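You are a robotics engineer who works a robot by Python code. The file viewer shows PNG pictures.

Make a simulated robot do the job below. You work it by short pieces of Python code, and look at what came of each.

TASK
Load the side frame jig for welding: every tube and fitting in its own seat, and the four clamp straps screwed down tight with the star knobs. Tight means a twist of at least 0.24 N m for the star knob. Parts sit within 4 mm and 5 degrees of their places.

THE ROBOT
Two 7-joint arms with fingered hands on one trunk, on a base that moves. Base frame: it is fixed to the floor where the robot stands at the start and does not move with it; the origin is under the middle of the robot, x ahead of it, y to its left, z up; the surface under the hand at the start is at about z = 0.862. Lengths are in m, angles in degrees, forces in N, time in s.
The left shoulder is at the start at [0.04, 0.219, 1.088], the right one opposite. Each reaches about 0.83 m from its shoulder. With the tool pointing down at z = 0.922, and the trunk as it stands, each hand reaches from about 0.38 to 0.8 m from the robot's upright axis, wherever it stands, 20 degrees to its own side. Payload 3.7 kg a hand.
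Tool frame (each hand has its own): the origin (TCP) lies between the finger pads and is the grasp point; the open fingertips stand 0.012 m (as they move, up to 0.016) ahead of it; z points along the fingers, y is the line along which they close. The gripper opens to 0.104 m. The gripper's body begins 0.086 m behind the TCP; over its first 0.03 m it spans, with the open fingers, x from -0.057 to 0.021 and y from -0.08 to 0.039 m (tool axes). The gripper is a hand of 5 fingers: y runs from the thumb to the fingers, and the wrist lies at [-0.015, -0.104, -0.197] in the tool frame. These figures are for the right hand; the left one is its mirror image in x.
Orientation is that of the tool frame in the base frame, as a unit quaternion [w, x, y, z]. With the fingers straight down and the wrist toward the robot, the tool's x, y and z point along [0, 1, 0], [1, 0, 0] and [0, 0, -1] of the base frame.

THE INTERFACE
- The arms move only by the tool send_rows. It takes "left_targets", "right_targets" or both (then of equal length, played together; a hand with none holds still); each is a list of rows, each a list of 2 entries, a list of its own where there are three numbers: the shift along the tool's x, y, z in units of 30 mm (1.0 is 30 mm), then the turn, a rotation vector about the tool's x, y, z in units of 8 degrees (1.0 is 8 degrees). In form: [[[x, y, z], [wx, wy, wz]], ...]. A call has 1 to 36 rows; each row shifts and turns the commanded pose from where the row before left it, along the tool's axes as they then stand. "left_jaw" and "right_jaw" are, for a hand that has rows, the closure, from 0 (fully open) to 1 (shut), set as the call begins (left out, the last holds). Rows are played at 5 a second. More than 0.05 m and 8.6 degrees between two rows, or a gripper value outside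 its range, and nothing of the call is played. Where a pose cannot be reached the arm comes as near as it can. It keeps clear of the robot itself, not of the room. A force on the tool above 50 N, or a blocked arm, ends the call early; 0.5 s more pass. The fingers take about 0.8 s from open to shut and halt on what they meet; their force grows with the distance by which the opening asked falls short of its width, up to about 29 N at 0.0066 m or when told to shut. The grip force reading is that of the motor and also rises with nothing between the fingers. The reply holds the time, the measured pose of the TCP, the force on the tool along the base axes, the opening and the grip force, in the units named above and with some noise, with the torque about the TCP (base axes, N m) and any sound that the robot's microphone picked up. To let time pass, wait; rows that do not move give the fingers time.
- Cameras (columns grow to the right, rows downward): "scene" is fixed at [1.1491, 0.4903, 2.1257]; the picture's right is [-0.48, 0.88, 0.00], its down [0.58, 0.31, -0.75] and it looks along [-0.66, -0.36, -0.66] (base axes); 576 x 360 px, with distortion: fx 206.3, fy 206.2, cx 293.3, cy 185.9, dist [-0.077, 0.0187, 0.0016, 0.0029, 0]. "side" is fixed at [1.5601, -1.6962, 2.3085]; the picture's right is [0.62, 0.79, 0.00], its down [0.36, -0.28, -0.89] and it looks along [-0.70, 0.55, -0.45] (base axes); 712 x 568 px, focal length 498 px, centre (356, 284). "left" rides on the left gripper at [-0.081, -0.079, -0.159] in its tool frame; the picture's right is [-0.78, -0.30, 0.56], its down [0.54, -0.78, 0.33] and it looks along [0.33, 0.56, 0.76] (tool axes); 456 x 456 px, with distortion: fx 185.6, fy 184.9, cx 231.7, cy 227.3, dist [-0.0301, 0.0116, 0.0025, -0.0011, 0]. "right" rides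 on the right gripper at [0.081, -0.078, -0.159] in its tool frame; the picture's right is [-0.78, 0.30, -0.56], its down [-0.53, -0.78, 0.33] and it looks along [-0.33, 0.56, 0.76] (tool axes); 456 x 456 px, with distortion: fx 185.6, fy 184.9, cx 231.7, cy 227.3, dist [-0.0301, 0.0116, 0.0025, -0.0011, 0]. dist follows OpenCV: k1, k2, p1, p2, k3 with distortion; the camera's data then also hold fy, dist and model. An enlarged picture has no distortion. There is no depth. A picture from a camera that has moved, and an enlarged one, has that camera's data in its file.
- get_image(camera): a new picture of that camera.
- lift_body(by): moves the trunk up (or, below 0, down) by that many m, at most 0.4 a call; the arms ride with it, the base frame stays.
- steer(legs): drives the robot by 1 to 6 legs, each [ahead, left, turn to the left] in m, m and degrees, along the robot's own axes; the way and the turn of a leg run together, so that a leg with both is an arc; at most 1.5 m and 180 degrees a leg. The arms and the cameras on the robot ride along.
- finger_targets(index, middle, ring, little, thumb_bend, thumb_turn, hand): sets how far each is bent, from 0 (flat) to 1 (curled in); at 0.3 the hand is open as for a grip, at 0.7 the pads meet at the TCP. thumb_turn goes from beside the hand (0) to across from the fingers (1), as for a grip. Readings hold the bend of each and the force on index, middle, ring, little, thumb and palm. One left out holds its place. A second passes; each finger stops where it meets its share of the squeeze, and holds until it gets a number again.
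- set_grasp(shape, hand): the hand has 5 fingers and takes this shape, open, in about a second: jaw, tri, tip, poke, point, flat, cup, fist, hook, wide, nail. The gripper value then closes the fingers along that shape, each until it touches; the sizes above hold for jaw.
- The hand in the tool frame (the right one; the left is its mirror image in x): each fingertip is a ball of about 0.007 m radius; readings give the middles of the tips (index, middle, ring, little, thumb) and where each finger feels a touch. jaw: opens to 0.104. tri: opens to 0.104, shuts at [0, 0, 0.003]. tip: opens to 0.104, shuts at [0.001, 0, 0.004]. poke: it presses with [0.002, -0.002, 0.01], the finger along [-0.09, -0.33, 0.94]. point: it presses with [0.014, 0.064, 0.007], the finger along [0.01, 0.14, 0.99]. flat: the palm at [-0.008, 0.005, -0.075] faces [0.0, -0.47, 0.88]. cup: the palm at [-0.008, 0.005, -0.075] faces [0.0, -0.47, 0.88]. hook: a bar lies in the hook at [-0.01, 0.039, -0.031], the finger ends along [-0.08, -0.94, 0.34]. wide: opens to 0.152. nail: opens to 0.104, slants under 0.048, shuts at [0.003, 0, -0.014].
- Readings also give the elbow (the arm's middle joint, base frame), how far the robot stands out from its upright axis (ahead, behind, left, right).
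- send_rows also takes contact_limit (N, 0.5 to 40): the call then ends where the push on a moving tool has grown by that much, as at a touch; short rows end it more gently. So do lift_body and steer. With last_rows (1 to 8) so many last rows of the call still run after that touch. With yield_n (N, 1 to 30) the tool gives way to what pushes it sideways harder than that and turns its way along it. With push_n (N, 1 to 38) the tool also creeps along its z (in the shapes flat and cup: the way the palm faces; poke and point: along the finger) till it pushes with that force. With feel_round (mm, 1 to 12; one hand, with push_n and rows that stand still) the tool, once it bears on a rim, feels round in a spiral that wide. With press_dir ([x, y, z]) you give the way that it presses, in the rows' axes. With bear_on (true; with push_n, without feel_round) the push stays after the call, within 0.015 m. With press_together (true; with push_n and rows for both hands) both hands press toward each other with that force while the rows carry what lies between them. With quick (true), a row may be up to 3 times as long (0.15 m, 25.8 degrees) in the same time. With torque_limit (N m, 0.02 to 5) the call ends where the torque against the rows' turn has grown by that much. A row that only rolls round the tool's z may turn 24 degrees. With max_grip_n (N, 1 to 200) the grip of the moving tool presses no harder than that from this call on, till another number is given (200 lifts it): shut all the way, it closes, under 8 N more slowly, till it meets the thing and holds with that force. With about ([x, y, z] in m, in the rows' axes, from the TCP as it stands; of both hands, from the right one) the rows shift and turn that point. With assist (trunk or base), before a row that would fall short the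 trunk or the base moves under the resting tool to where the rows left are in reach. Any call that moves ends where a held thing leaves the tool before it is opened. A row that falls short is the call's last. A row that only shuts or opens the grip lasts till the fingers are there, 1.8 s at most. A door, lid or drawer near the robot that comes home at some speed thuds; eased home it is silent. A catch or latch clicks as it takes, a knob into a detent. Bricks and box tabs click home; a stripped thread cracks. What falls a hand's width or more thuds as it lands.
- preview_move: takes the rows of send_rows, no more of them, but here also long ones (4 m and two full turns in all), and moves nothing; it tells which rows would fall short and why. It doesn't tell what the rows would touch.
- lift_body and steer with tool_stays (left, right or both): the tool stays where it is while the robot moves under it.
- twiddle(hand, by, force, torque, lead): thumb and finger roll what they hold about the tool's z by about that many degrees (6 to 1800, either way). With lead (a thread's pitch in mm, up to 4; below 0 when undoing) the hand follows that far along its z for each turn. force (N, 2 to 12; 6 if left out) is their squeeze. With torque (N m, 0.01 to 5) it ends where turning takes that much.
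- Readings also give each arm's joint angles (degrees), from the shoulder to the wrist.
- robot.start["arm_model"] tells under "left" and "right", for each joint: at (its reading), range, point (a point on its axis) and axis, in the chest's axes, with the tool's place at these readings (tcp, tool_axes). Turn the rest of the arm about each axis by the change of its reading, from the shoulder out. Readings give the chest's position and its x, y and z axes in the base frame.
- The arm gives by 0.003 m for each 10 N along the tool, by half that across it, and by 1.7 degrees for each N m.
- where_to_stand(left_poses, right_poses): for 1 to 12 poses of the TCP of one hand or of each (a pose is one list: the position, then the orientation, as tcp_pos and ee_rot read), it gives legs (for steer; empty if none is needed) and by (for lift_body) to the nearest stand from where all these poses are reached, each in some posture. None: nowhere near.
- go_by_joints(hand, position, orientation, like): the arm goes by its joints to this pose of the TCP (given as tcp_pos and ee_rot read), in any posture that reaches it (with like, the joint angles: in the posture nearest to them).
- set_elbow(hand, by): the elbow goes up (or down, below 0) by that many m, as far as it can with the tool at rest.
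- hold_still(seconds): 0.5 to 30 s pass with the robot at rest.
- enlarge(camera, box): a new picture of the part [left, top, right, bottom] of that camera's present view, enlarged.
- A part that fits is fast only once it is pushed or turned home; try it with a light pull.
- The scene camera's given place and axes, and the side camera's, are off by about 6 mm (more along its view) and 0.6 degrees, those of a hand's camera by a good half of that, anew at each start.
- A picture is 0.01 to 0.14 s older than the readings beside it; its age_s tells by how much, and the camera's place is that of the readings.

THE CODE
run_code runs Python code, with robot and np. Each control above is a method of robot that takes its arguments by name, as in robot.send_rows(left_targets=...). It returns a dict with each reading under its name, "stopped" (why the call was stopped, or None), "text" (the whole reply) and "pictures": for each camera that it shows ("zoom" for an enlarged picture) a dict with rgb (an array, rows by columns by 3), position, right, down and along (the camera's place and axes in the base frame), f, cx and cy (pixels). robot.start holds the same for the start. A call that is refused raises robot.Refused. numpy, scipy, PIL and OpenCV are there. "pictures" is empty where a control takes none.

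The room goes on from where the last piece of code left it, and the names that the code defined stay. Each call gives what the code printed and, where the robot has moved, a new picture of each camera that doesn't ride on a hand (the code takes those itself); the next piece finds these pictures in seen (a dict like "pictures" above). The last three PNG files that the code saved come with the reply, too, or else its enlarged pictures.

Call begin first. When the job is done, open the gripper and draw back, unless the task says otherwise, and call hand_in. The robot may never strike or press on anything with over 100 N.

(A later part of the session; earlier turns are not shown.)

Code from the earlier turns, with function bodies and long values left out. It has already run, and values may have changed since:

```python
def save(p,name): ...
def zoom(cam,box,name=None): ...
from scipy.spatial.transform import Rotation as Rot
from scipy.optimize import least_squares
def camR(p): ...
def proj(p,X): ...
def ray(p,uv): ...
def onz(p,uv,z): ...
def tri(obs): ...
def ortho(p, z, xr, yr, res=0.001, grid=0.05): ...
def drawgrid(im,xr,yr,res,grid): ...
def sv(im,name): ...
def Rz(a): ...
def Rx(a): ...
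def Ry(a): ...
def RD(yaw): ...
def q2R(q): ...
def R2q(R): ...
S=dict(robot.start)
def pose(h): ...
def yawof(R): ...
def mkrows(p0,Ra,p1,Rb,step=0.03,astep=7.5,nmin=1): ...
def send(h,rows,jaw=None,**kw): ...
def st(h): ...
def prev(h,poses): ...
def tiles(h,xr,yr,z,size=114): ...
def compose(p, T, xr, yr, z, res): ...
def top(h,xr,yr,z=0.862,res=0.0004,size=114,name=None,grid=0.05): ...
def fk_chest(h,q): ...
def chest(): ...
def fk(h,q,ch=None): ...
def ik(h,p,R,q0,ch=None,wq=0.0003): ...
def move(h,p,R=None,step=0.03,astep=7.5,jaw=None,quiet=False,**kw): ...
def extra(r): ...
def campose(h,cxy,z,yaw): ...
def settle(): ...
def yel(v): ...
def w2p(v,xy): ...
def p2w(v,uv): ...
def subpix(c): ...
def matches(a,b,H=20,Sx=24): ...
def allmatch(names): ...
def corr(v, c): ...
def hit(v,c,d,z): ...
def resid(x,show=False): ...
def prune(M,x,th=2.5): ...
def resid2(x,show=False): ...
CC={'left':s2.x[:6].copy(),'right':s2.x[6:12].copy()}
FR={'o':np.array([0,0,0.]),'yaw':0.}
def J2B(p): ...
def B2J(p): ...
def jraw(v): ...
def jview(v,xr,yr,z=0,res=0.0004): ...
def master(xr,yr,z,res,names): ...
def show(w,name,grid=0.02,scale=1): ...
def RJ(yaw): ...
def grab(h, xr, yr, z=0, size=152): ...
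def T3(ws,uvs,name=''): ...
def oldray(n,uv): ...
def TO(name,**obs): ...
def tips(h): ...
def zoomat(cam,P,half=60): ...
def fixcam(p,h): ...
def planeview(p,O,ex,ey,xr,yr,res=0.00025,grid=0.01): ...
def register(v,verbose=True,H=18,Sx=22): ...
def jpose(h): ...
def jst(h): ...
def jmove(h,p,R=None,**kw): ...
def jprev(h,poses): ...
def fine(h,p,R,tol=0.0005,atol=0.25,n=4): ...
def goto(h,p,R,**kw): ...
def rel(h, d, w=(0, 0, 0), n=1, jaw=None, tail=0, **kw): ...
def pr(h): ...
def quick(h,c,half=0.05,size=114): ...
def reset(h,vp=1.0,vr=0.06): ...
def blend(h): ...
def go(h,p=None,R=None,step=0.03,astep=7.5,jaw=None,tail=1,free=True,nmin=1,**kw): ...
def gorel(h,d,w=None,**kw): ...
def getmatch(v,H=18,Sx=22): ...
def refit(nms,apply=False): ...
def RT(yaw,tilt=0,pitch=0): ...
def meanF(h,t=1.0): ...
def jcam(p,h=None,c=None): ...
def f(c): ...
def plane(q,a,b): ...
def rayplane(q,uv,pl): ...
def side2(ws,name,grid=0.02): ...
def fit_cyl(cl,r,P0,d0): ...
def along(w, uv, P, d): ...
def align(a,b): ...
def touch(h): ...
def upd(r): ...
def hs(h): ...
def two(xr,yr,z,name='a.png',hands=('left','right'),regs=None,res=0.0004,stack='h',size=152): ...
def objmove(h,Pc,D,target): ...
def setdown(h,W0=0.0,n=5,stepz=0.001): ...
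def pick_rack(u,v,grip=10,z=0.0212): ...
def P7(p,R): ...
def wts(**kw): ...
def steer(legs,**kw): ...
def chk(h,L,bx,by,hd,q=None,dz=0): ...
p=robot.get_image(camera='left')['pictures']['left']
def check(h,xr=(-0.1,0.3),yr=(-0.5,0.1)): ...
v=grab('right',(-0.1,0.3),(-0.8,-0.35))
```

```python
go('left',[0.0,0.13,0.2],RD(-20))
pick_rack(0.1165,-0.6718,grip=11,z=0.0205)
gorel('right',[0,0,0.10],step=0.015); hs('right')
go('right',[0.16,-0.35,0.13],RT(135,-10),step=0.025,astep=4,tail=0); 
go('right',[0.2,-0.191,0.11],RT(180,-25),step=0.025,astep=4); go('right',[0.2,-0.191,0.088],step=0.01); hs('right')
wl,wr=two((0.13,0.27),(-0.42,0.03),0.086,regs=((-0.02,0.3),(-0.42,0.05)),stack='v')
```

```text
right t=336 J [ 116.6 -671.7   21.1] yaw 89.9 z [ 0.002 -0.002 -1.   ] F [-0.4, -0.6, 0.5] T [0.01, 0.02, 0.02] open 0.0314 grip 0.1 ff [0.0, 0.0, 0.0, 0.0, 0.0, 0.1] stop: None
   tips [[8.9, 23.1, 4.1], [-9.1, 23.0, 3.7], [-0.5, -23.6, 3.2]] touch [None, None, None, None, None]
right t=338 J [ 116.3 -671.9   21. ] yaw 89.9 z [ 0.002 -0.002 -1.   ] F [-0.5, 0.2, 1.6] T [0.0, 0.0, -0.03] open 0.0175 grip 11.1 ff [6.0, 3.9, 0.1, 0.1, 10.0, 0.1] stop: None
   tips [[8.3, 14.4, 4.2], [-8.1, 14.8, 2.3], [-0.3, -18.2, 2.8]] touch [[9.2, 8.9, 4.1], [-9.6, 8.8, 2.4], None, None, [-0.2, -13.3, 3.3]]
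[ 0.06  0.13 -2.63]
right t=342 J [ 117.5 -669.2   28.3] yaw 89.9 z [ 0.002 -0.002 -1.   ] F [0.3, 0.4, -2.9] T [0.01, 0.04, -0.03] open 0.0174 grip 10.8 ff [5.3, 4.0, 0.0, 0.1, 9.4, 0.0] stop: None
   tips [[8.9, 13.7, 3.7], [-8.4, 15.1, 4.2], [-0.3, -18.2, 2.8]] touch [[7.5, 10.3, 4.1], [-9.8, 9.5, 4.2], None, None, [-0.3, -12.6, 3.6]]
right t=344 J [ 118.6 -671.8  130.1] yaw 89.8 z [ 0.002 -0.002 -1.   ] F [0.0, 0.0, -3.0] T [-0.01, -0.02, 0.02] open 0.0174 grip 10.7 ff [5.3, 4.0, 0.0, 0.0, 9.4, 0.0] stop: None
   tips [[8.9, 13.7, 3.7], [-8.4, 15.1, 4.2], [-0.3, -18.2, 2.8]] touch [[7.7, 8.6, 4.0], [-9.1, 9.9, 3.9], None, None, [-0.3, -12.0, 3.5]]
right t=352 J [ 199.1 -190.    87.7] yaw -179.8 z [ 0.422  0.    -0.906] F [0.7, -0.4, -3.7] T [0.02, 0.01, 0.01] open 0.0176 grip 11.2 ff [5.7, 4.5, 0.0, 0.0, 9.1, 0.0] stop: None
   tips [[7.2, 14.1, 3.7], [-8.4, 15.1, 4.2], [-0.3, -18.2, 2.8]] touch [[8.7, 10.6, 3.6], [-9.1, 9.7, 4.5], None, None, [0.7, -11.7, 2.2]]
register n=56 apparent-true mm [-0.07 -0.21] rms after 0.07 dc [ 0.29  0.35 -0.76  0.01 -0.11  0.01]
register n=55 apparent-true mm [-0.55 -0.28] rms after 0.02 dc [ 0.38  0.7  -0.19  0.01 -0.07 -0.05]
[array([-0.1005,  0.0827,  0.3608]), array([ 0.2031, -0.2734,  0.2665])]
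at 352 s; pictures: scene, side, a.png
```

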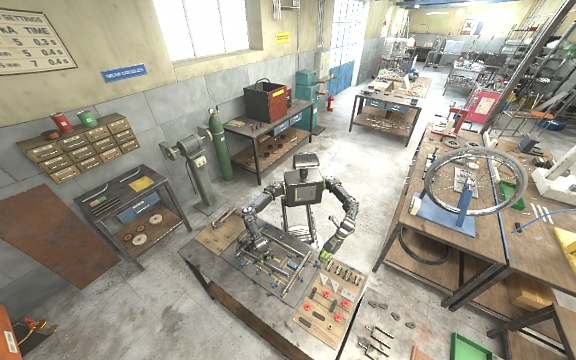

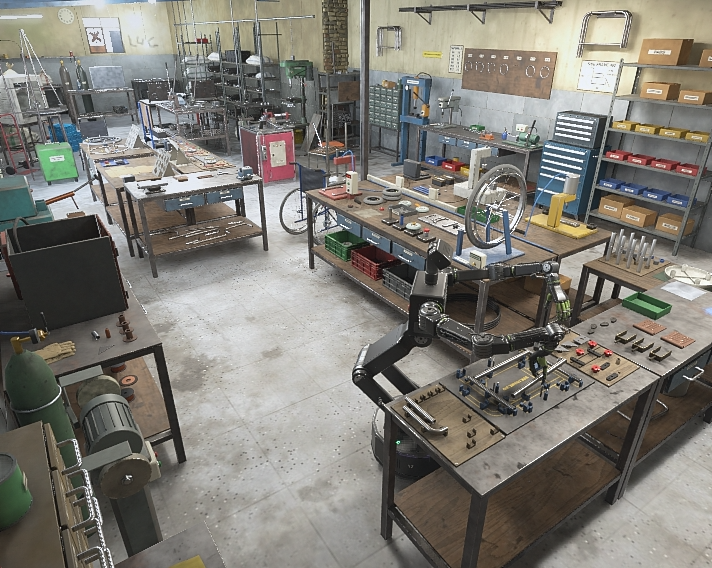

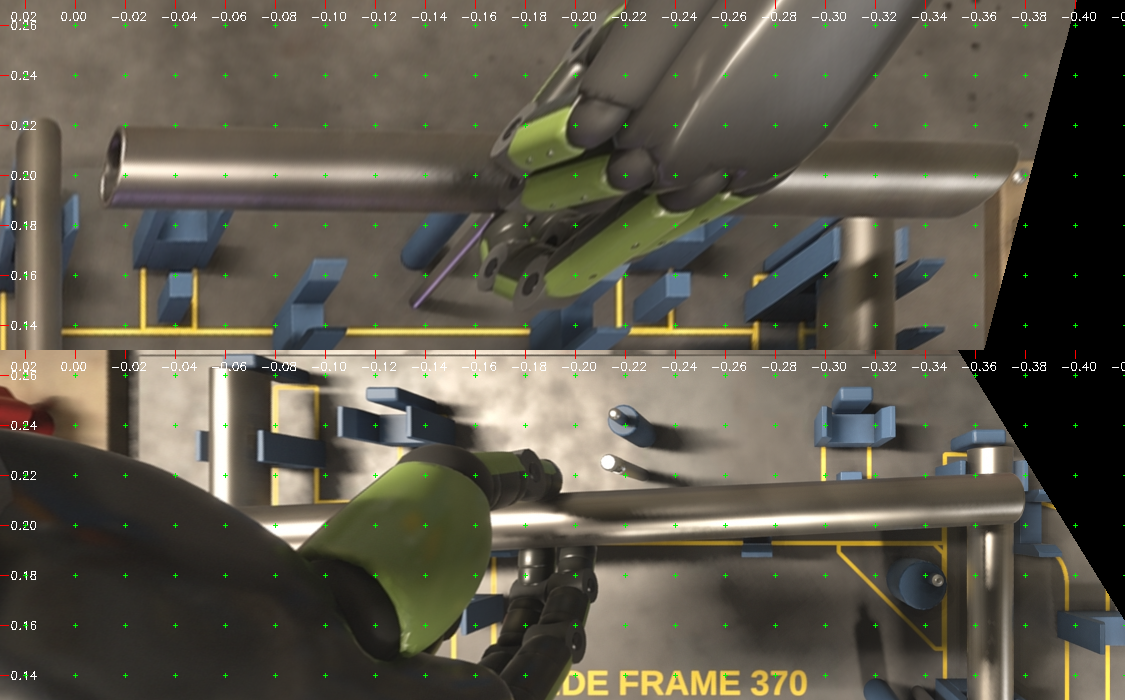

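```python
Pt,dt=fit_cyl([(wl,[(125,127),(480,134),(830,141),(1010,145),(108,207),(470,211),(760,215),(945,217)]),(wr,[(260,156),(570,143),(1015,124),(570,196),(1010,173)])],0.011,[0.2,-0.19,0.086],[0,1,0])
print(np.degrees(dt)); E1=along(wl,(113,166),Pt,dt); E2=along(wl,(982,181),Pt,dt); print(E1,E2,np.linalg.norm(E1-E2))
Pc=E1-dt*0.185
p,Rn,off=objmove('right',Pc,align(dt,[0,1,0]),[0.2,-0.1975,0.058]); print(off)
go('right',p+[0,0,0.025],Rn,step=0.005,astep=1.5)
go('right',p,Rn,step=0.005,contact_limit=3); hs('right')
wl,wr=two((0.13,0.27),(-0.42,0.03),0.058,regs=((-0.02,0.3),(-0.42,0.05)),stack='v')
```

```text
axis P [ 199.8 -190.    86.3] d [-0.0023  0.9999  0.0143] res [ -0.2  -0.7  -1.2  -1.6  -0.5  -0.7  -0.6  -0.7  -3.    2.    9.3  -2.8 -10.5]
[-0.1311 57.2898  0.8185]
[ 0.1994 -0.014   0.0888] [ 0.2002 -0.3666  0.0838] 0.3525932718257977
[-0.0002  0.0084  0.0016]
right t=354 J [ 199.6 -188.5   57.7] yaw -179.6 z [ 0.419 -0.009 -0.908] F [0.3, -0.6, -2.5] T [0.0, 0.0, 0.01] open 0.0163 grip 10.9 ff [5.2, 4.9, 0.0, 0.1, 8.9, 0.1] stop: None
   tips [[9.6, 13.8, 5.6], [-8.4, 15.1, 4.2], [0.9, -17.8, 3.3]] touch [[9.6, 10.8, 4.2], [-8.1, 9.7, 3.7], None, None, [-0.7, -12.4, 2.6]]
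register n=55 apparent-true mm [ 0.04 -0.2 ] rms after 0.07 dc [ 0.22  0.26 -0.9  -0.   -0.11  0.02]
register n=51 apparent-true mm [ 1.59 -0.91] rms after 0.02 dc [ 1.38 -0.46  1.2   0.11  0.01  0.05]
[array([-0.1003,  0.0825,  0.361 ]), array([ 0.2036, -0.2703,  0.2383])]
at 354 s; pictures: scene, side, a.png
```

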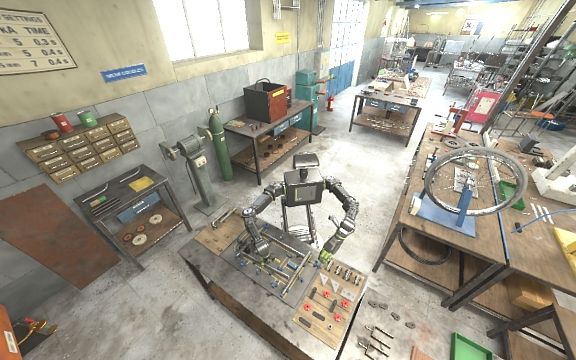

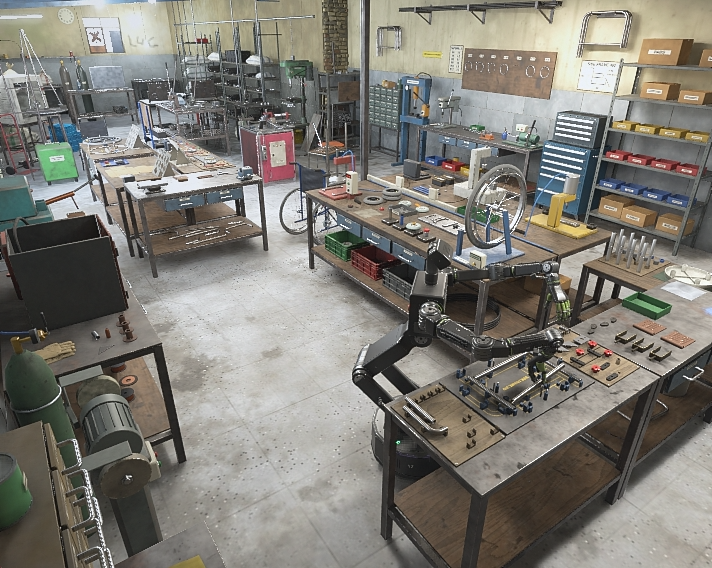

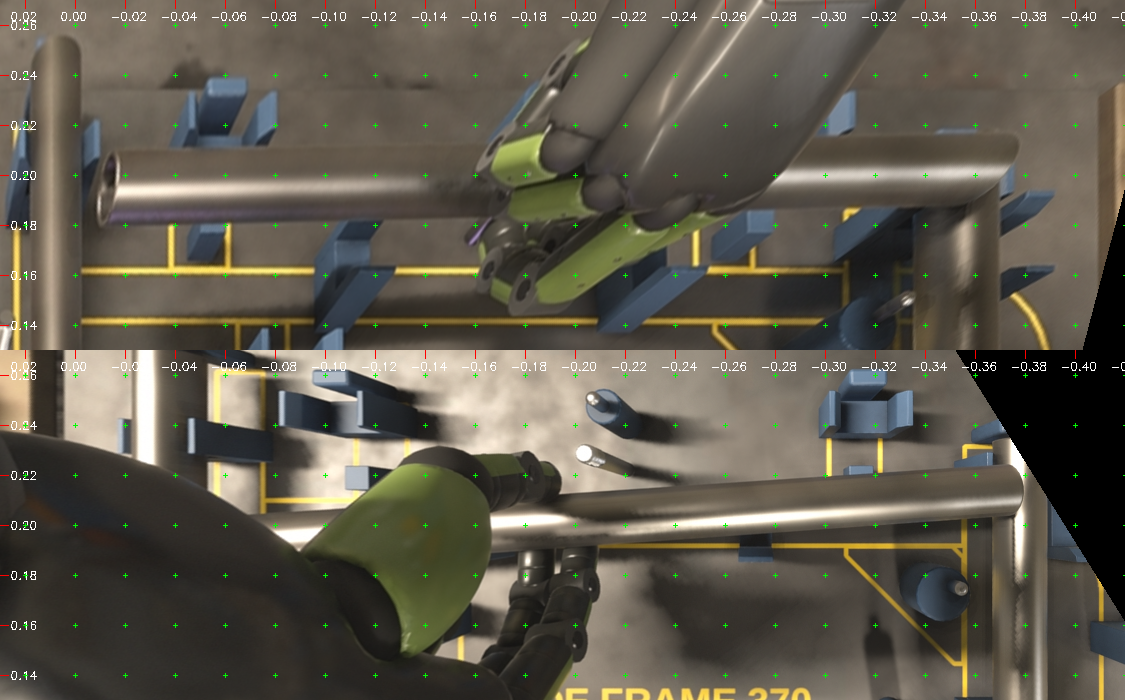

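```python
def fit_cyl(cl,r,P0,d0):
    d0=np.array(d0,float);d0/=np.linalg.norm(d0); e1=np.cross(d0,[0,0,1.]);e1/=np.linalg.norm(e1);e2=np.cross(e1,d0)
    rays=[(w['position'],ray(w,np.array(uv,float))) for w,uvs in cl for uv in uvs]
    O=np.array([o for o,k in rays]);K=np.array([k for o,k in rays])
    def ax(x):
        d=d0+x[2]*e1+x[3]*e2; return np.array(P0)+x[0]*e1+x[1]*e2,d/np.linalg.norm(d)
    def f(x):
        P,d=ax(x); n=np.cross(d,K); n/=np.linalg.norm(n,axis=1)[:,None]; return (np.abs(((O-P)*n).sum(1))-r)*1e3
    rs=np.random.RandomState(0)
    s=min((least_squares(f,rs.randn(4)*[0.003,0.003,0.06,0.06],x_scale=[1e-3,1e-3,1e-2,1e-2]) for i in range(30)),key=lambda s:s.cost); P,d=ax(s.x)
    print('axis P',(P*1e3).round(1),'d',d.round(4),'res',s.fun.round(1)); assert np.abs(s.fun).max()<1.5; return P,d
Pt,dt=fit_cyl([(wl,[(115,152),(470,145),(800,137),(1005,132),(105,226),(460,218),(760,211),(945,207)]),(wr,[(275,162),(570,143),(1010,115),(600,196),(1005,167)])],0.011,[0.2,-0.19,0.058],[0,1,0])
print(np.degrees(dt)); E1=along(wl,(108,189),Pt,dt); E2=along(wl,(982,169),Pt,dt); print(E1,E2,np.linalg.norm(E1-E2))
Pc=E1-dt*0.185
p,Rn,off=objmove('right',Pc,align(dt,[0,1,0]),[0.2,-0.1975,0.055]); print(off)
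go('right',p,Rn,step=0.005,astep=1,contact_limit=3); hs('right')
wl,wr=two((0.13,0.27),(-0.42,0.03),0.055,regs=((-0.02,0.3),(-0.42,0.05)),stack='v')
```

```text
axis P [ 201.4 -190.    54.4] d [-0.0673  0.9967  0.0463] res [-0.5 -0.5 -0.2  0.  -0.6 -0.4 -0.2 -0.   0.1  0.1  0.   0.3 -0. ]
[-3.8558 57.1043  2.6522]
[ 0.1894 -0.0116  0.0627] [ 0.2143 -0.3807  0.0456] 0.37028799103403465
[-0.0015  0.0074  0.0047]
right t=355 J [ 196.8 -189.5   61. ] yaw 176.9 z [ 0.418 -0.085 -0.904] F [-1.0, 0.6, -2.7] T [0.0, 0.0, 0.0] open 0.0173 grip 10.9 ff [5.7, 3.9, 0.1, 0.0, 8.6, 0.0] stop: None
   tips [[8.9, 14.9, 4.3], [-8.4, 15.1, 4.2], [1.1, -17.9, 3.6]] touch [[9.5, 10.3, 4.6], [-8.4, 10.1, 3.9], None, None, [0.6, -11.8, 3.4]]
register n=57 apparent-true mm [-0.07 -0.17] rms after 0.05 dc [ 0.21  0.26 -1.29 -0.01 -0.15  0.03]
register n=54 apparent-true mm [0.2  0.62] rms after 0.03 dc [-0.08 -0.26 -0.44  0.02 -0.07  0.03]
[array([-0.1006,  0.0828,  0.3614]), array([ 0.196 , -0.2629,  0.2445])]
at 355 s; pictures: scene, side, a.png
```

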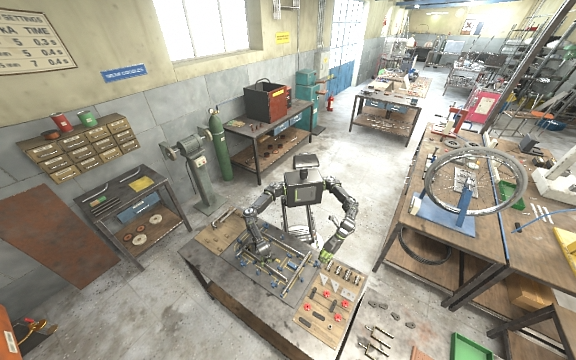

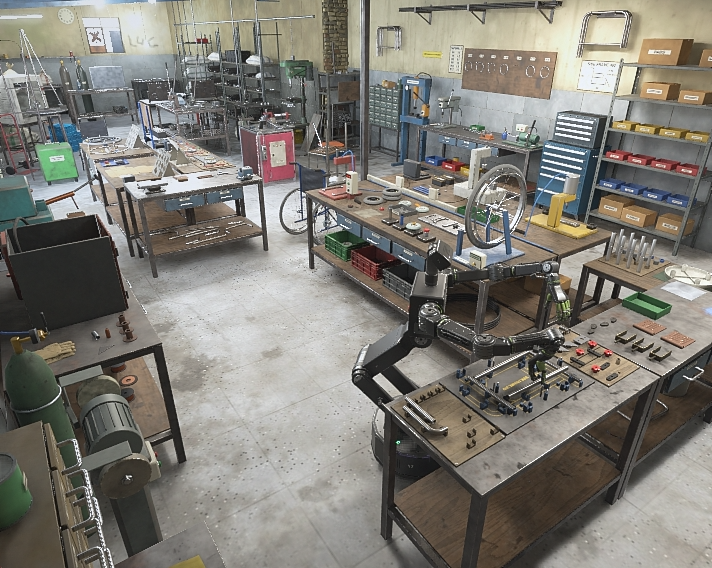

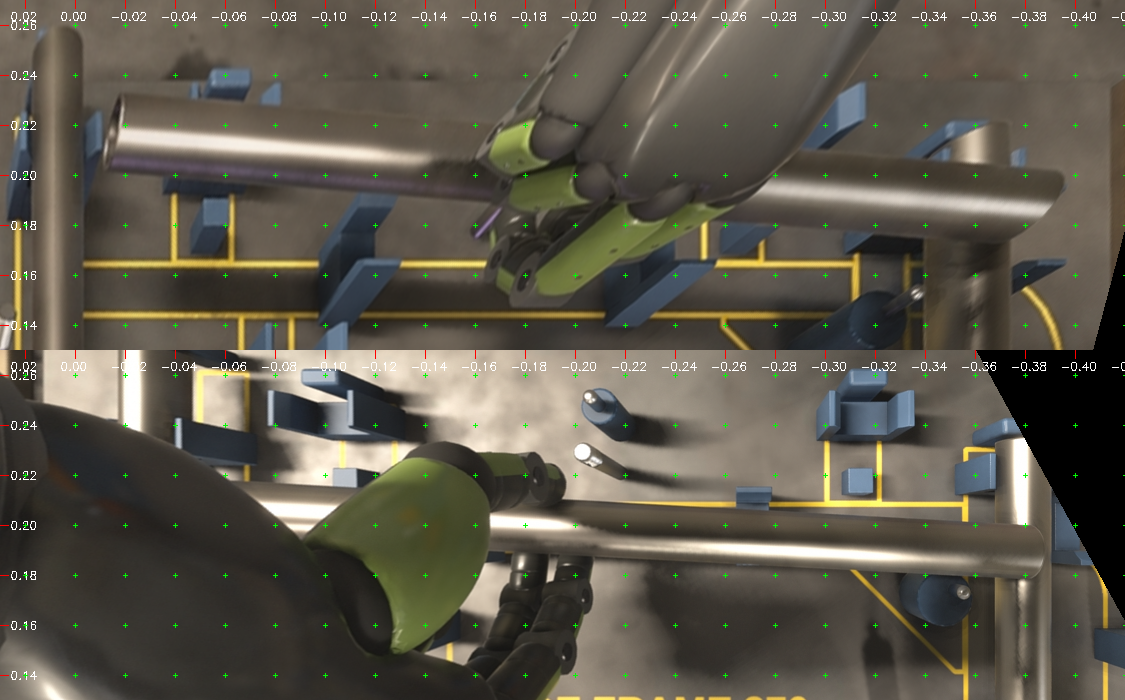

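```python
ims=[]
for i in range(6):
    settle(); v=grab('right',(0.17,0.23),(-0.40,-0.25),0.055,size=200); w=jview(v,(0.17,0.23),(-0.42,-0.15),0.055,0.0004); im=w['rgb'].copy(); drawgrid(im,w['xr'],w['yr'],w['res'],0.02); ims.append(im); print(S['right_finger forces'],S['right_opening'])
sv(np.vstack(ims),'a.png')
```

```text
[5.5, 4.1, 0.1, 0.1, 8.6, 0.0] 0.0172
[5.6, 4.2, 0.0, 0.0, 8.8, 0.0] 0.0172
[5.6, 4.4, 0.1, 0.1, 8.8, 0.1] 0.0172
[5.7, 4.4, 0.0, 0.0, 8.7, 0.1] 0.0172
[5.5, 4.4, 0.0, 0.0, 8.7, 0.0] 0.0172
[5.6, 4.3, 0.0, 0.0, 8.6, 0.1] 0.0172
at 358 s; pictures: scene, side, a.png
```

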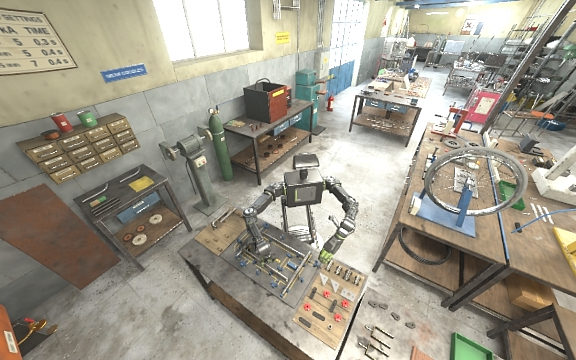

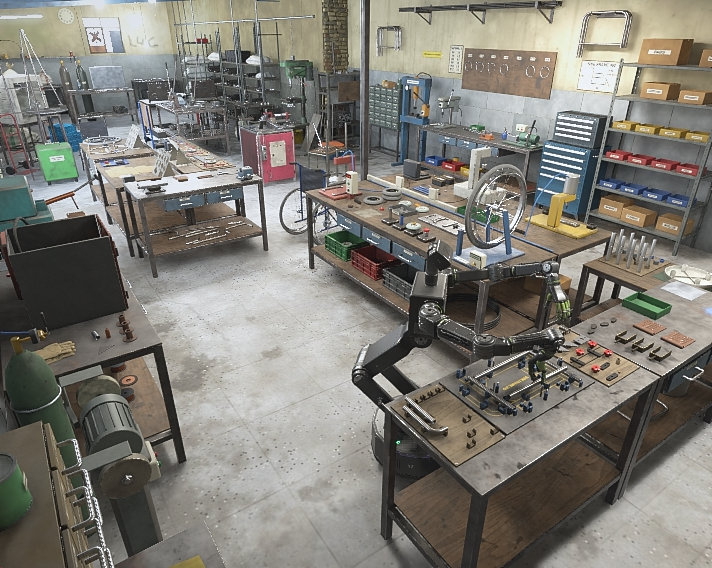

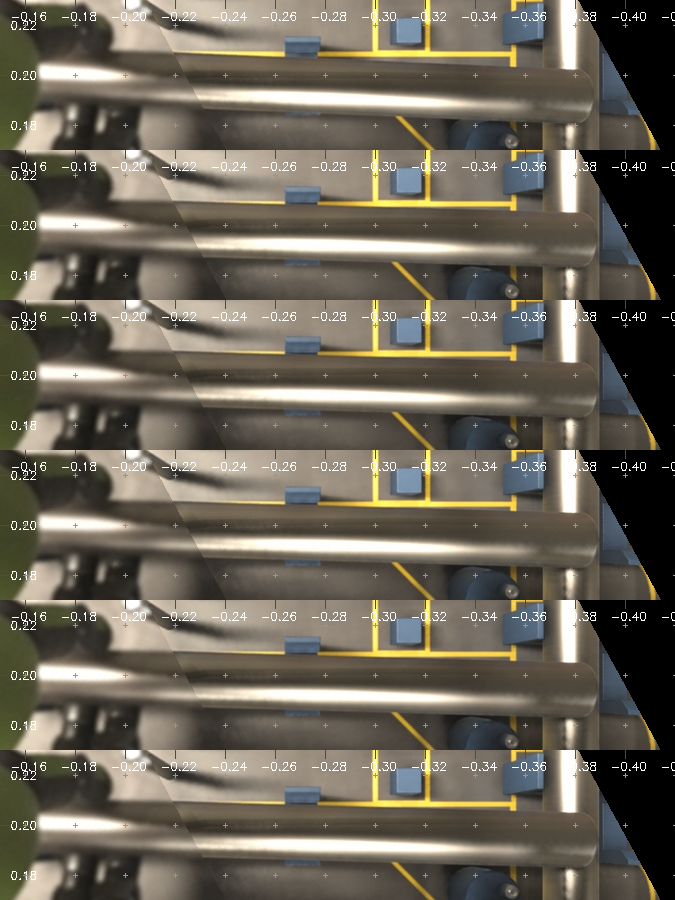

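```python
wl,wr=two((0.13,0.27),(-0.42,0.03),0.055,regs=((-0.02,0.3),(-0.42,0.05)),stack='v')
```

```text
register n=57 apparent-true mm [ 0.   -0.15] rms after 0.05 dc [ 0.31  0.29 -1.2  -0.   -0.14  0.02]
register n=50 apparent-true mm [0.15 0.69] rms after 0.02 dc [-0.15 -0.37 -0.41 -0.   -0.08  0.04]
[array([-0.1007,  0.0825,  0.3612]), array([ 0.1958, -0.2631,  0.2443])]
at 358 s; pictures: a.png
```

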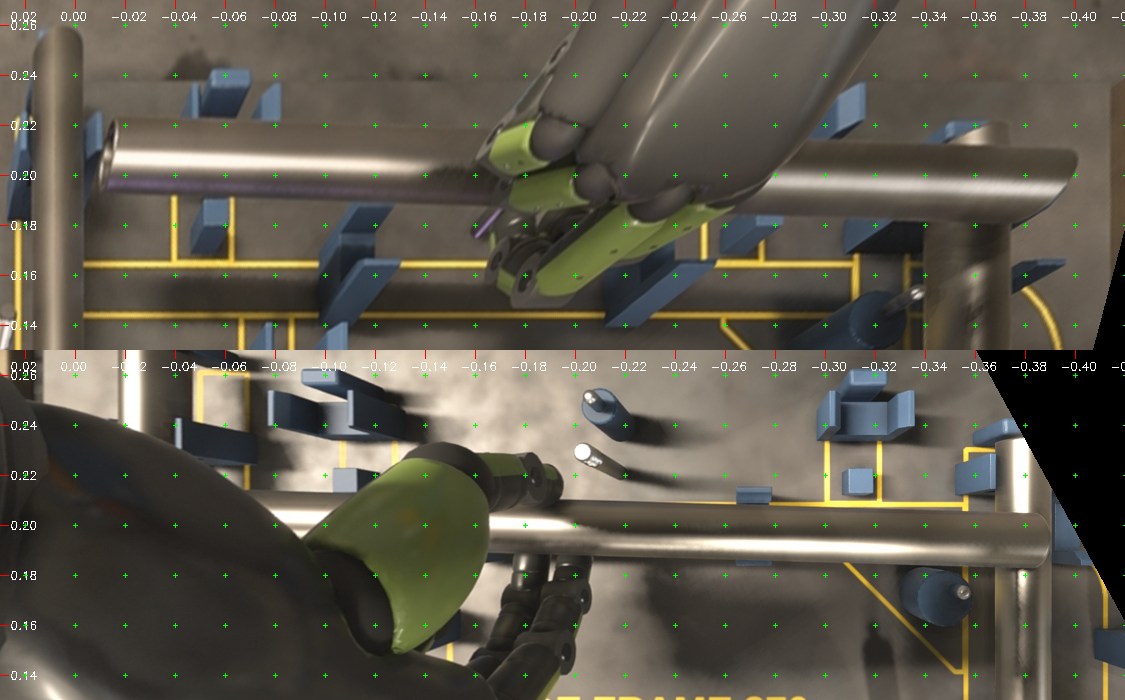

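```python
Pt,dt=fit_cyl([(wl,[(112,117),(470,128),(830,141),(1060,149),(102,192),(470,204),(760,214),(1000,222)]),(wr,[(255,140),(580,149),(1035,163),(600,205),(1030,218)])],0.011,[0.2,-0.19,0.056],[0,1,0])
print(np.degrees(dt)); E1=along(wl,(107,155),Pt,dt); E2=along(wl,(1036,185),Pt,dt); print(E1,E2,np.linalg.norm(E1-E2))
Pc=E1-dt*0.185
p,Rn,off=objmove('right',Pc,align(dt,[0,1,0]),[0.2,-0.1975,0.050]); print(off,Pc)
go('right',p,Rn,step=0.002,astep=0.4,contact_limit=3,free=False); meanF('right',1.5)
ok=gorel('right',[0,0,-0.026],step=0.002,contact_limit=3.5,free=False); hs('right'); print(meanF('right',0.5),jpose('right')[0]-off)
wl,wr=two((0.13,0.27),(-0.42,0.03),0.027,regs=((-0.02,0.3),(-0.42,0.05)),stack='v')
```

```text
axis P [ 199.5 -190.    57.4] d [0.0294 0.9996 0.0043] res [-0.6 -0.3 -0.5 -0.6 -0.5 -0.6 -0.5 -0.5 -0.2  0.  -0.2 -0.2  0. ]
[ 1.6818 57.2706  0.2443]
[ 0.2048 -0.0118  0.0581] [ 0.1939 -0.3816  0.0565] 0.36992316106832973
[-0.0014  0.0067  0.0026] [ 0.1993 -0.1967  0.0573]
NOTE: stopped in row 14 (right hand): the force on the tool changed by as much as was asked; the commanded pose now lies on the row's line, as far along as the tool got
right t=365 J [ 197.5 -192.    30.4] yaw 178.5 z [ 0.42  -0.076 -0.905] F [-0.7, -0.3, -1.2] T [0.02, 0.03, 0.01] open 0.0179 grip 11.3 ff [5.4, 4.4, 0.1, 0.0, 9.2, 0.0] stop: stopped in row 14 (right hand): the force on the tool changed by as much as was asked; the commanded pose now lies on the row's line, as far along as the tool got
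   tips [[8.2, 14.6, 4.1], [-9.0, 13.5, 2.6], [0.0, -17.7, 3.3]] touch [[9.0, 9.0, 4.4], [-9.2, 8.7, 2.9], None, None, [0.8, -13.1, 2.6]]
[ 0.01 -0.43 -1.42] [ 0.1989 -0.1987  0.0278]
register n=53 apparent-true mm [ 0.01 -0.21] rms after 0.07 dc [ 0.18  0.32 -0.77  0.01 -0.1   0.02]
register n=49 apparent-true mm [0.3 0.7] rms after 0.03 dc [-0.04 -0.52 -0.19  0.01 -0.08 -0.06]
[array([-0.1005,  0.0826,  0.361 ]), array([ 0.1981, -0.2632,  0.2142])]
at 365 s; pictures: scene, side, a.png
```

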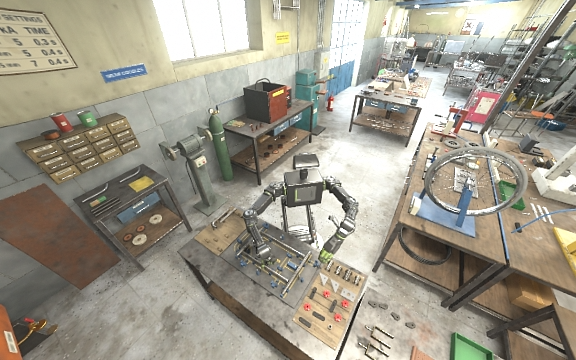

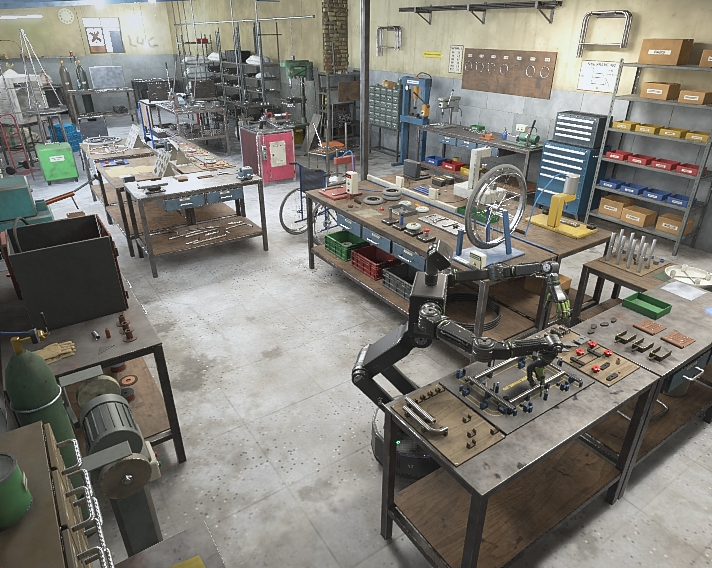

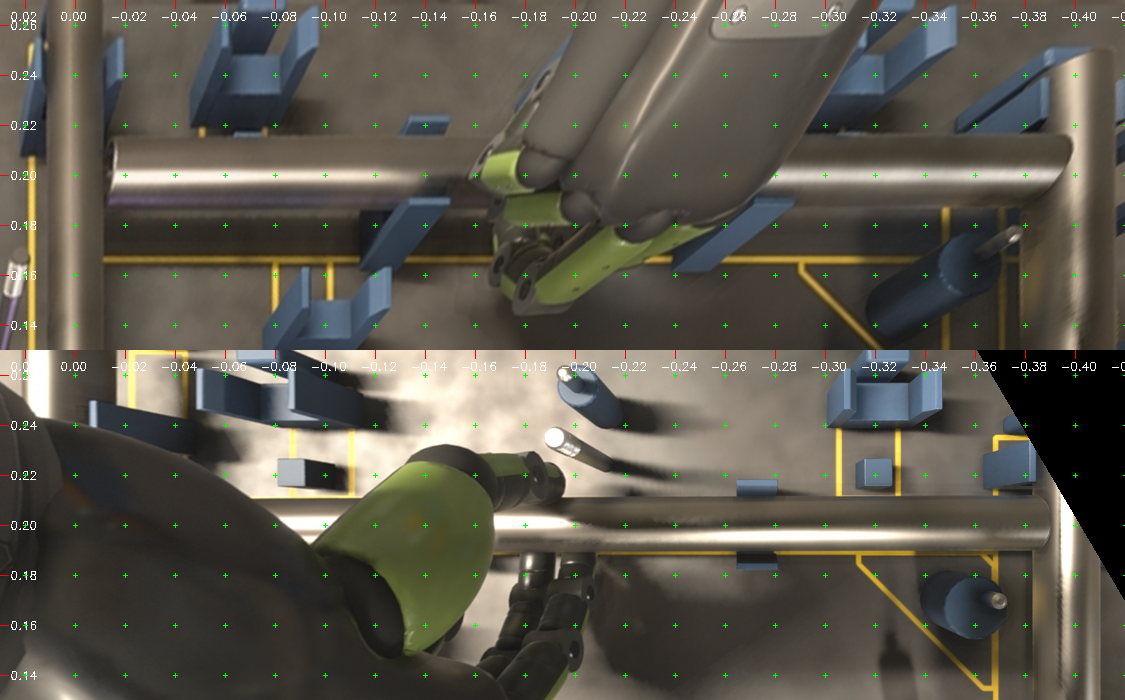

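```python
gorel('right',[0,0.0012,0],free=False); setdown('right')
go('right',jaw=0.71,tail=3); hs('right')
gorel('right',[0,0.002,0.055],step=0.005,contact_limit=3); gorel('right',[0,0,0.04]); hs('right')
wl,wr=two((0.13,0.27),(-0.42,0.03),0.027,regs=((-0.02,0.3),(-0.42,0.05)),stack='v')
go('right',[0.13,-0.35,0.13],RT(120,0))
print(jprev('right',[([0.028,-0.716,0.09],RT(90,0)),([0.028,-0.716,0.02],RT(90,0)),([0.028,-0.716,0.11],RT(90,0)),([0.1,-0.4,0.11],RT(90,10)),([0.115,-0.105,0.11],RT(90,25)),([0.115,-0.105,0.03],RT(90,25))]))
```

```text
setdown 1 [-0.6   1.08  0.11]
right t=370 J [ 198.5 -189.9   29.7] yaw 178.7 z [ 0.42  -0.076 -0.905] F [-0.1, 0.1, -1.2] T [0.0, -0.03, 0.03] open 0.0315 grip 0.0 ff [0.1, 0.1, 0.1, 0.0, 0.0, 0.1] stop: None
   tips [[9.0, 21.5, 4.4], [-9.6, 21.8, 4.0], [-0.7, -23.0, 3.7]] touch [None, None, None, None, None]
right t=373 J [ 198.  -186.   125.1] yaw 178.7 z [ 0.42  -0.076 -0.905] F [-0.4, 0.0, 0.5] T [0.03, 0.02, 0.0] open 0.0312 grip 0.1 ff [0.1, 0.1, 0.0, 0.0, 0.0, 0.1] stop: None
   tips [[9.0, 21.5, 4.4], [-9.6, 21.8, 4.0], [-0.7, -23.0, 3.7]] touch [None, None, None, None, None]
register n=53 apparent-true mm [-0.03 -0.05] rms after 0.05 dc [ 0.29  0.37 -0.88  0.03 -0.12  0.02]
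register n=50 apparent-true mm [-0.87 -0.01] rms after 0.03 dc [ 0.09  1.12  0.06  0.07 -0.09 -0.  ]
[array([-0.1004,  0.0826,  0.361 ]), array([ 0.198 , -0.2593,  0.3095])]
every row is in reach
at 376 s; pictures: scene, side, a.png
```

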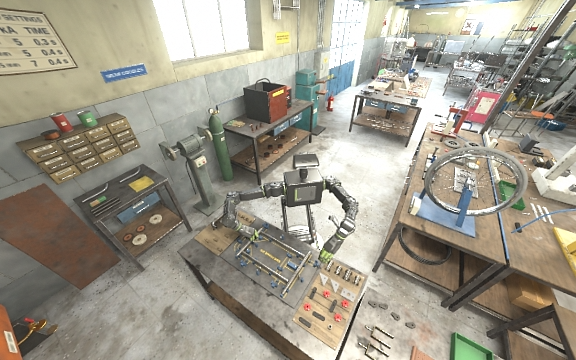

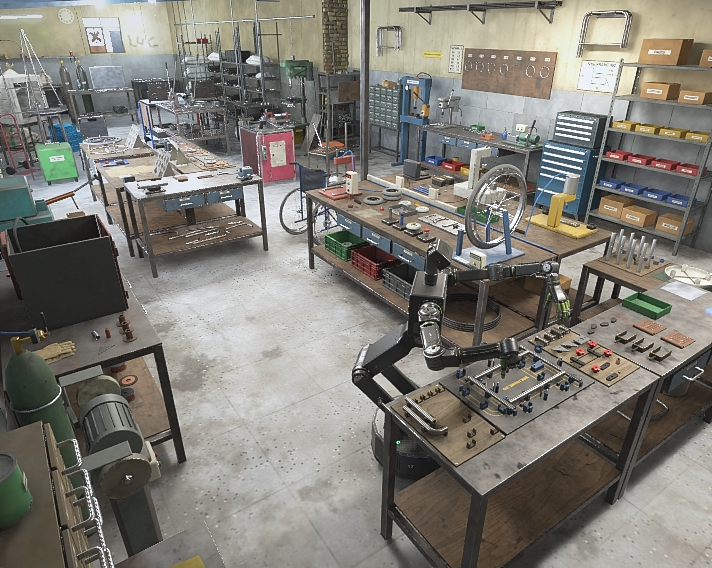

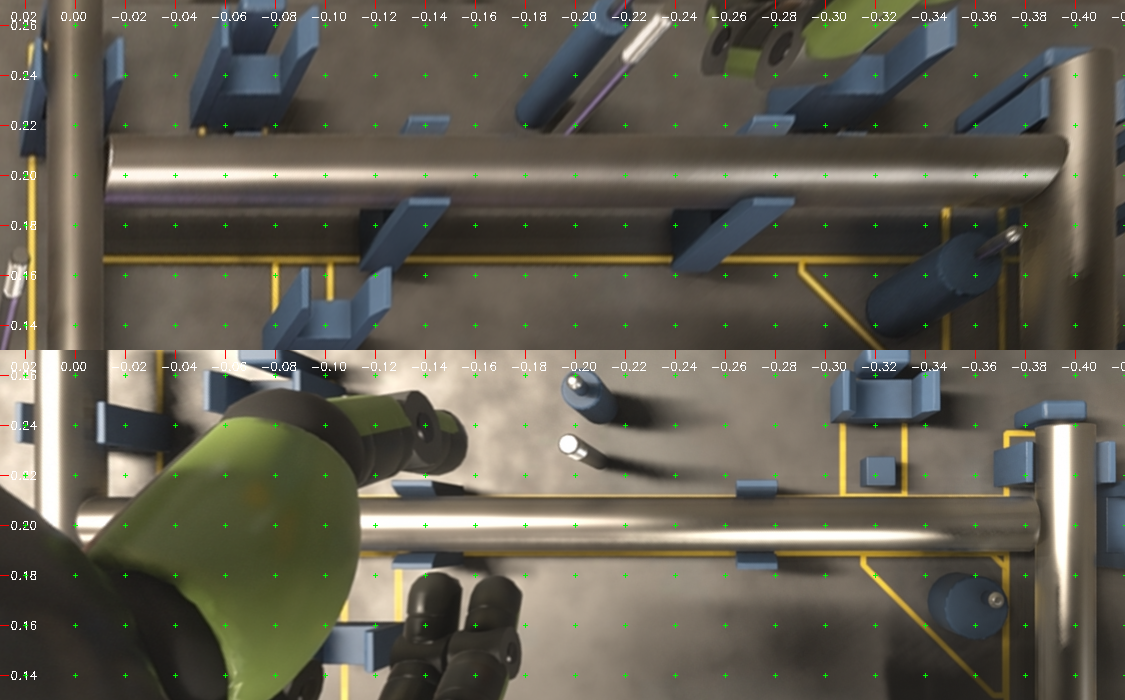

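```python
pick_rack(0.0255,-0.7158,grip=10,z=0.0205)
gorel('right',[0,0,0.09],step=0.015); hs('right')
go('right',[0.1,-0.4,0.12],RT(90,10),step=0.025,astep=4,tail=0)
go('right',[0.113,-0.105,0.11],RT(90,30),step=0.025,astep=4); go('right',[0.113,-0.105,0.068],step=0.008); meanF('right',1.5); hs('right'); print(S['right_elbow'])
wl,wr=two((-0.03,0.23),(-0.17,-0.04),0.066,regs=((-0.02,0.3),(-0.35,0.05)))
```

```text
right t=382 J [  26.2 -714.6   20. ] yaw 89.9 z [-0.002  0.002 -1.   ] F [0.3, -0.8, -0.6] T [0.02, 0.04, 0.02] open 0.0316 grip 0.0 ff [0.1, 0.0, 0.1, 0.0, 0.0, 0.0] stop: None
   tips [[9.0, 21.5, 4.4], [-8.0, 22.8, 4.0], [-0.7, -23.0, 3.7]] touch [None, None, None, None, None]
right t=384 J [  26.3 -714.7   20. ] yaw 89.9 z [-0.002  0.002 -1.   ] F [0.2, 0.4, 0.5] T [0.01, -0.01, 0.01] open 0.0192 grip 9.9 ff [4.1, 3.8, 0.0, 0.0, 8.2, 0.0] stop: None
   tips [[8.4, 14.4, 4.0], [-8.8, 15.5, 3.7], [-0.4, -16.4, 2.0]] touch [[9.9, 9.1, 1.6], [-9.5, 10.2, 1.9], None, None, [0.3, -11.8, 2.0]]
[ 0.06  0.05 -1.22]
right t=387 J [  26.3 -715.    27.8] yaw 89.9 z [-0.002  0.002 -1.   ] F [-0.4, -0.5, -1.0] T [0.0, 0.01, 0.01] open 0.0191 grip 10.4 ff [4.3, 3.5, 0.0, 0.0, 8.1, 0.1] stop: None
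   tips [[8.4, 14.4, 4.0], [-8.8, 15.5, 3.7], [-0.4, -16.4, 2.0]] touch [[9.8, 9.8, 2.8], [-9.0, 10.2, 2.1], None, None, [0.3, -12.0, 1.2]]
right t=389 J [  25.7 -713.9  118.8] yaw 89.9 z [-0.002  0.002 -1.   ] F [0.5, -0.3, -1.9] T [0.01, -0.04, -0.04] open 0.0188 grip 10.3 ff [3.8, 4.0, 0.0, 0.0, 7.9, 0.0] stop: None
   tips [[9.5, 14.1, 3.7], [-9.3, 14.5, 2.6], [-1.2, -17.9, 2.2]] touch [[9.5, 9.1, 1.4], [-8.4, 8.8, 1.2], None, None, [-1.2, -12.3, 2.0]]
right t=399 J [ 112.  -103.6   68.5] yaw 90.0 z [ 0.002  0.495 -0.869] F [0.5, 0.9, -1.5] T [-0.01, -0.02, -0.03] open 0.0193 grip 10.3 ff [4.7, 2.8, 0.0, 0.0, 8.3, 0.1] stop: None
   tips [[8.7, 15.0, 4.7], [-7.9, 14.6, 2.9], [-0.2, -16.8, 1.3]] touch [[8.7, 9.8, 2.0], [-8.0, 10.1, 1.4], None, None, [-0.1, -11.9, 2.4]]
[0.4619, -0.345, 1.0553]
register n=31 apparent-true mm [ 0.04 -0.2 ] rms after 0.06 dc [ 0.09  0.63 -0.47  0.04 -0.07  0.  ]
register n=19 apparent-true mm [ 0.13 -0.  ] rms after 0.03 dc [-0.02 -0.1  -0.44  0.04  0.01 -0.03]
[array([-0.1006,  0.0829,  0.3606]), array([ 0.0276, -0.2527,  0.1689])]
at 399 s; pictures: scene, side, a.png
```

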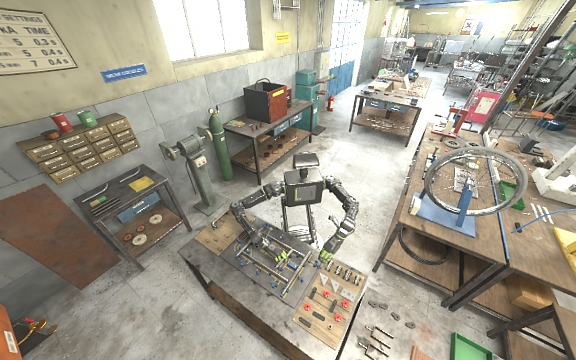

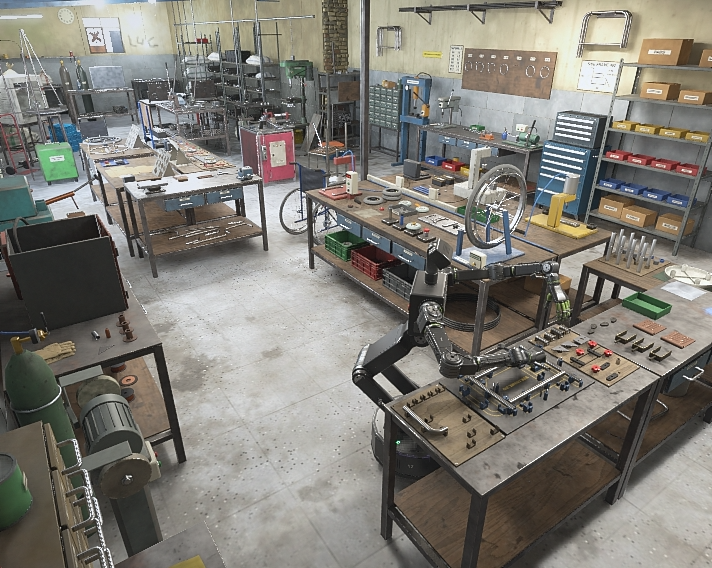

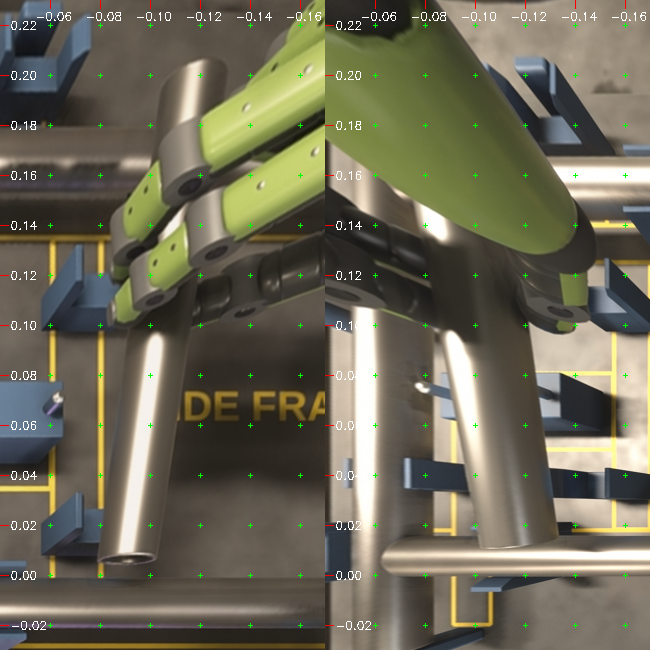

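```python
Pt,dt=fit_cyl([(wl,[(162,90),(127,340),(99,555),(226,70),(188,340),(157,555)]),(wr,[(118,340),(153,540),(208,340),(232,535)])],0.011,[0.11,-0.105,0.066],[1,0,0])
print(np.degrees(dt)); En=along(wl,(128,558),Pt,dt); print(En,along(wl,(194,80),Pt,dt))
Pc=En+dt*0.0875
p,Rn,off=objmove('right',Pc,align(dt,[1,0,0]),[0.1,-0.105,0.054]); print(off,Pc)
go('right',p,Rn,step=0.004,astep=1.5,contact_limit=3); meanF('right',1.0); hs('right')
wl,wr=two((-0.03,0.23),(-0.17,-0.04),0.054,regs=((-0.02,0.3),(-0.35,0.05)))
```

```text
axis P [ 110.  -104.9   66.4] d [ 0.987  -0.0558  0.1508] res [-0.8 -0.2 -0.4 -0.7 -0.4 -0.3 -0.  -0.2 -0.1 -0.2]
[56.5502 -3.1987  8.6401]
[ 0.0121 -0.0994  0.0515] [ 0.1858 -0.1092  0.078 ]
[0.0145 0.0005 0.0014] [ 0.0984 -0.1042  0.0647]
right t=402 J [ 115.5 -105.2   55.6] yaw 90.9 z [-0.158  0.497 -0.853] F [-0.2, 0.3, -1.5] T [0.02, -0.08, 0.0] open 0.0172 grip 10.0 ff [4.6, 2.4, 0.1, 0.0, 7.9, 0.1] stop: None
   tips [[9.0, 13.5, 4.2], [-9.0, 15.2, 4.2], [-1.2, -17.5, 2.2]] touch [[9.1, 8.5, 3.3], [-9.3, 10.2, 3.2], None, None, [0.3, -12.0, 2.6]]
register n=29 apparent-true mm [-0.01 -0.19] rms after 0.1 dc [ 0.03  0.78 -0.08  0.05 -0.03 -0.04]
code6:30: RuntimeWarning: overflow encountered in cast
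  uv=proj(q,X).astype(np.float32); H,Wd=q['rgb'].shape[:2]
register n=22 apparent-true mm [0.06 0.2 ] rms after 0.05 dc [-0.39  0.03  0.61 -0.03 -0.02 -0.04]
[array([-0.1004,  0.0831,  0.3603]), array([ 0.054 , -0.2574,  0.1662])]
at 402 s; pictures: scene, side, a.png
```

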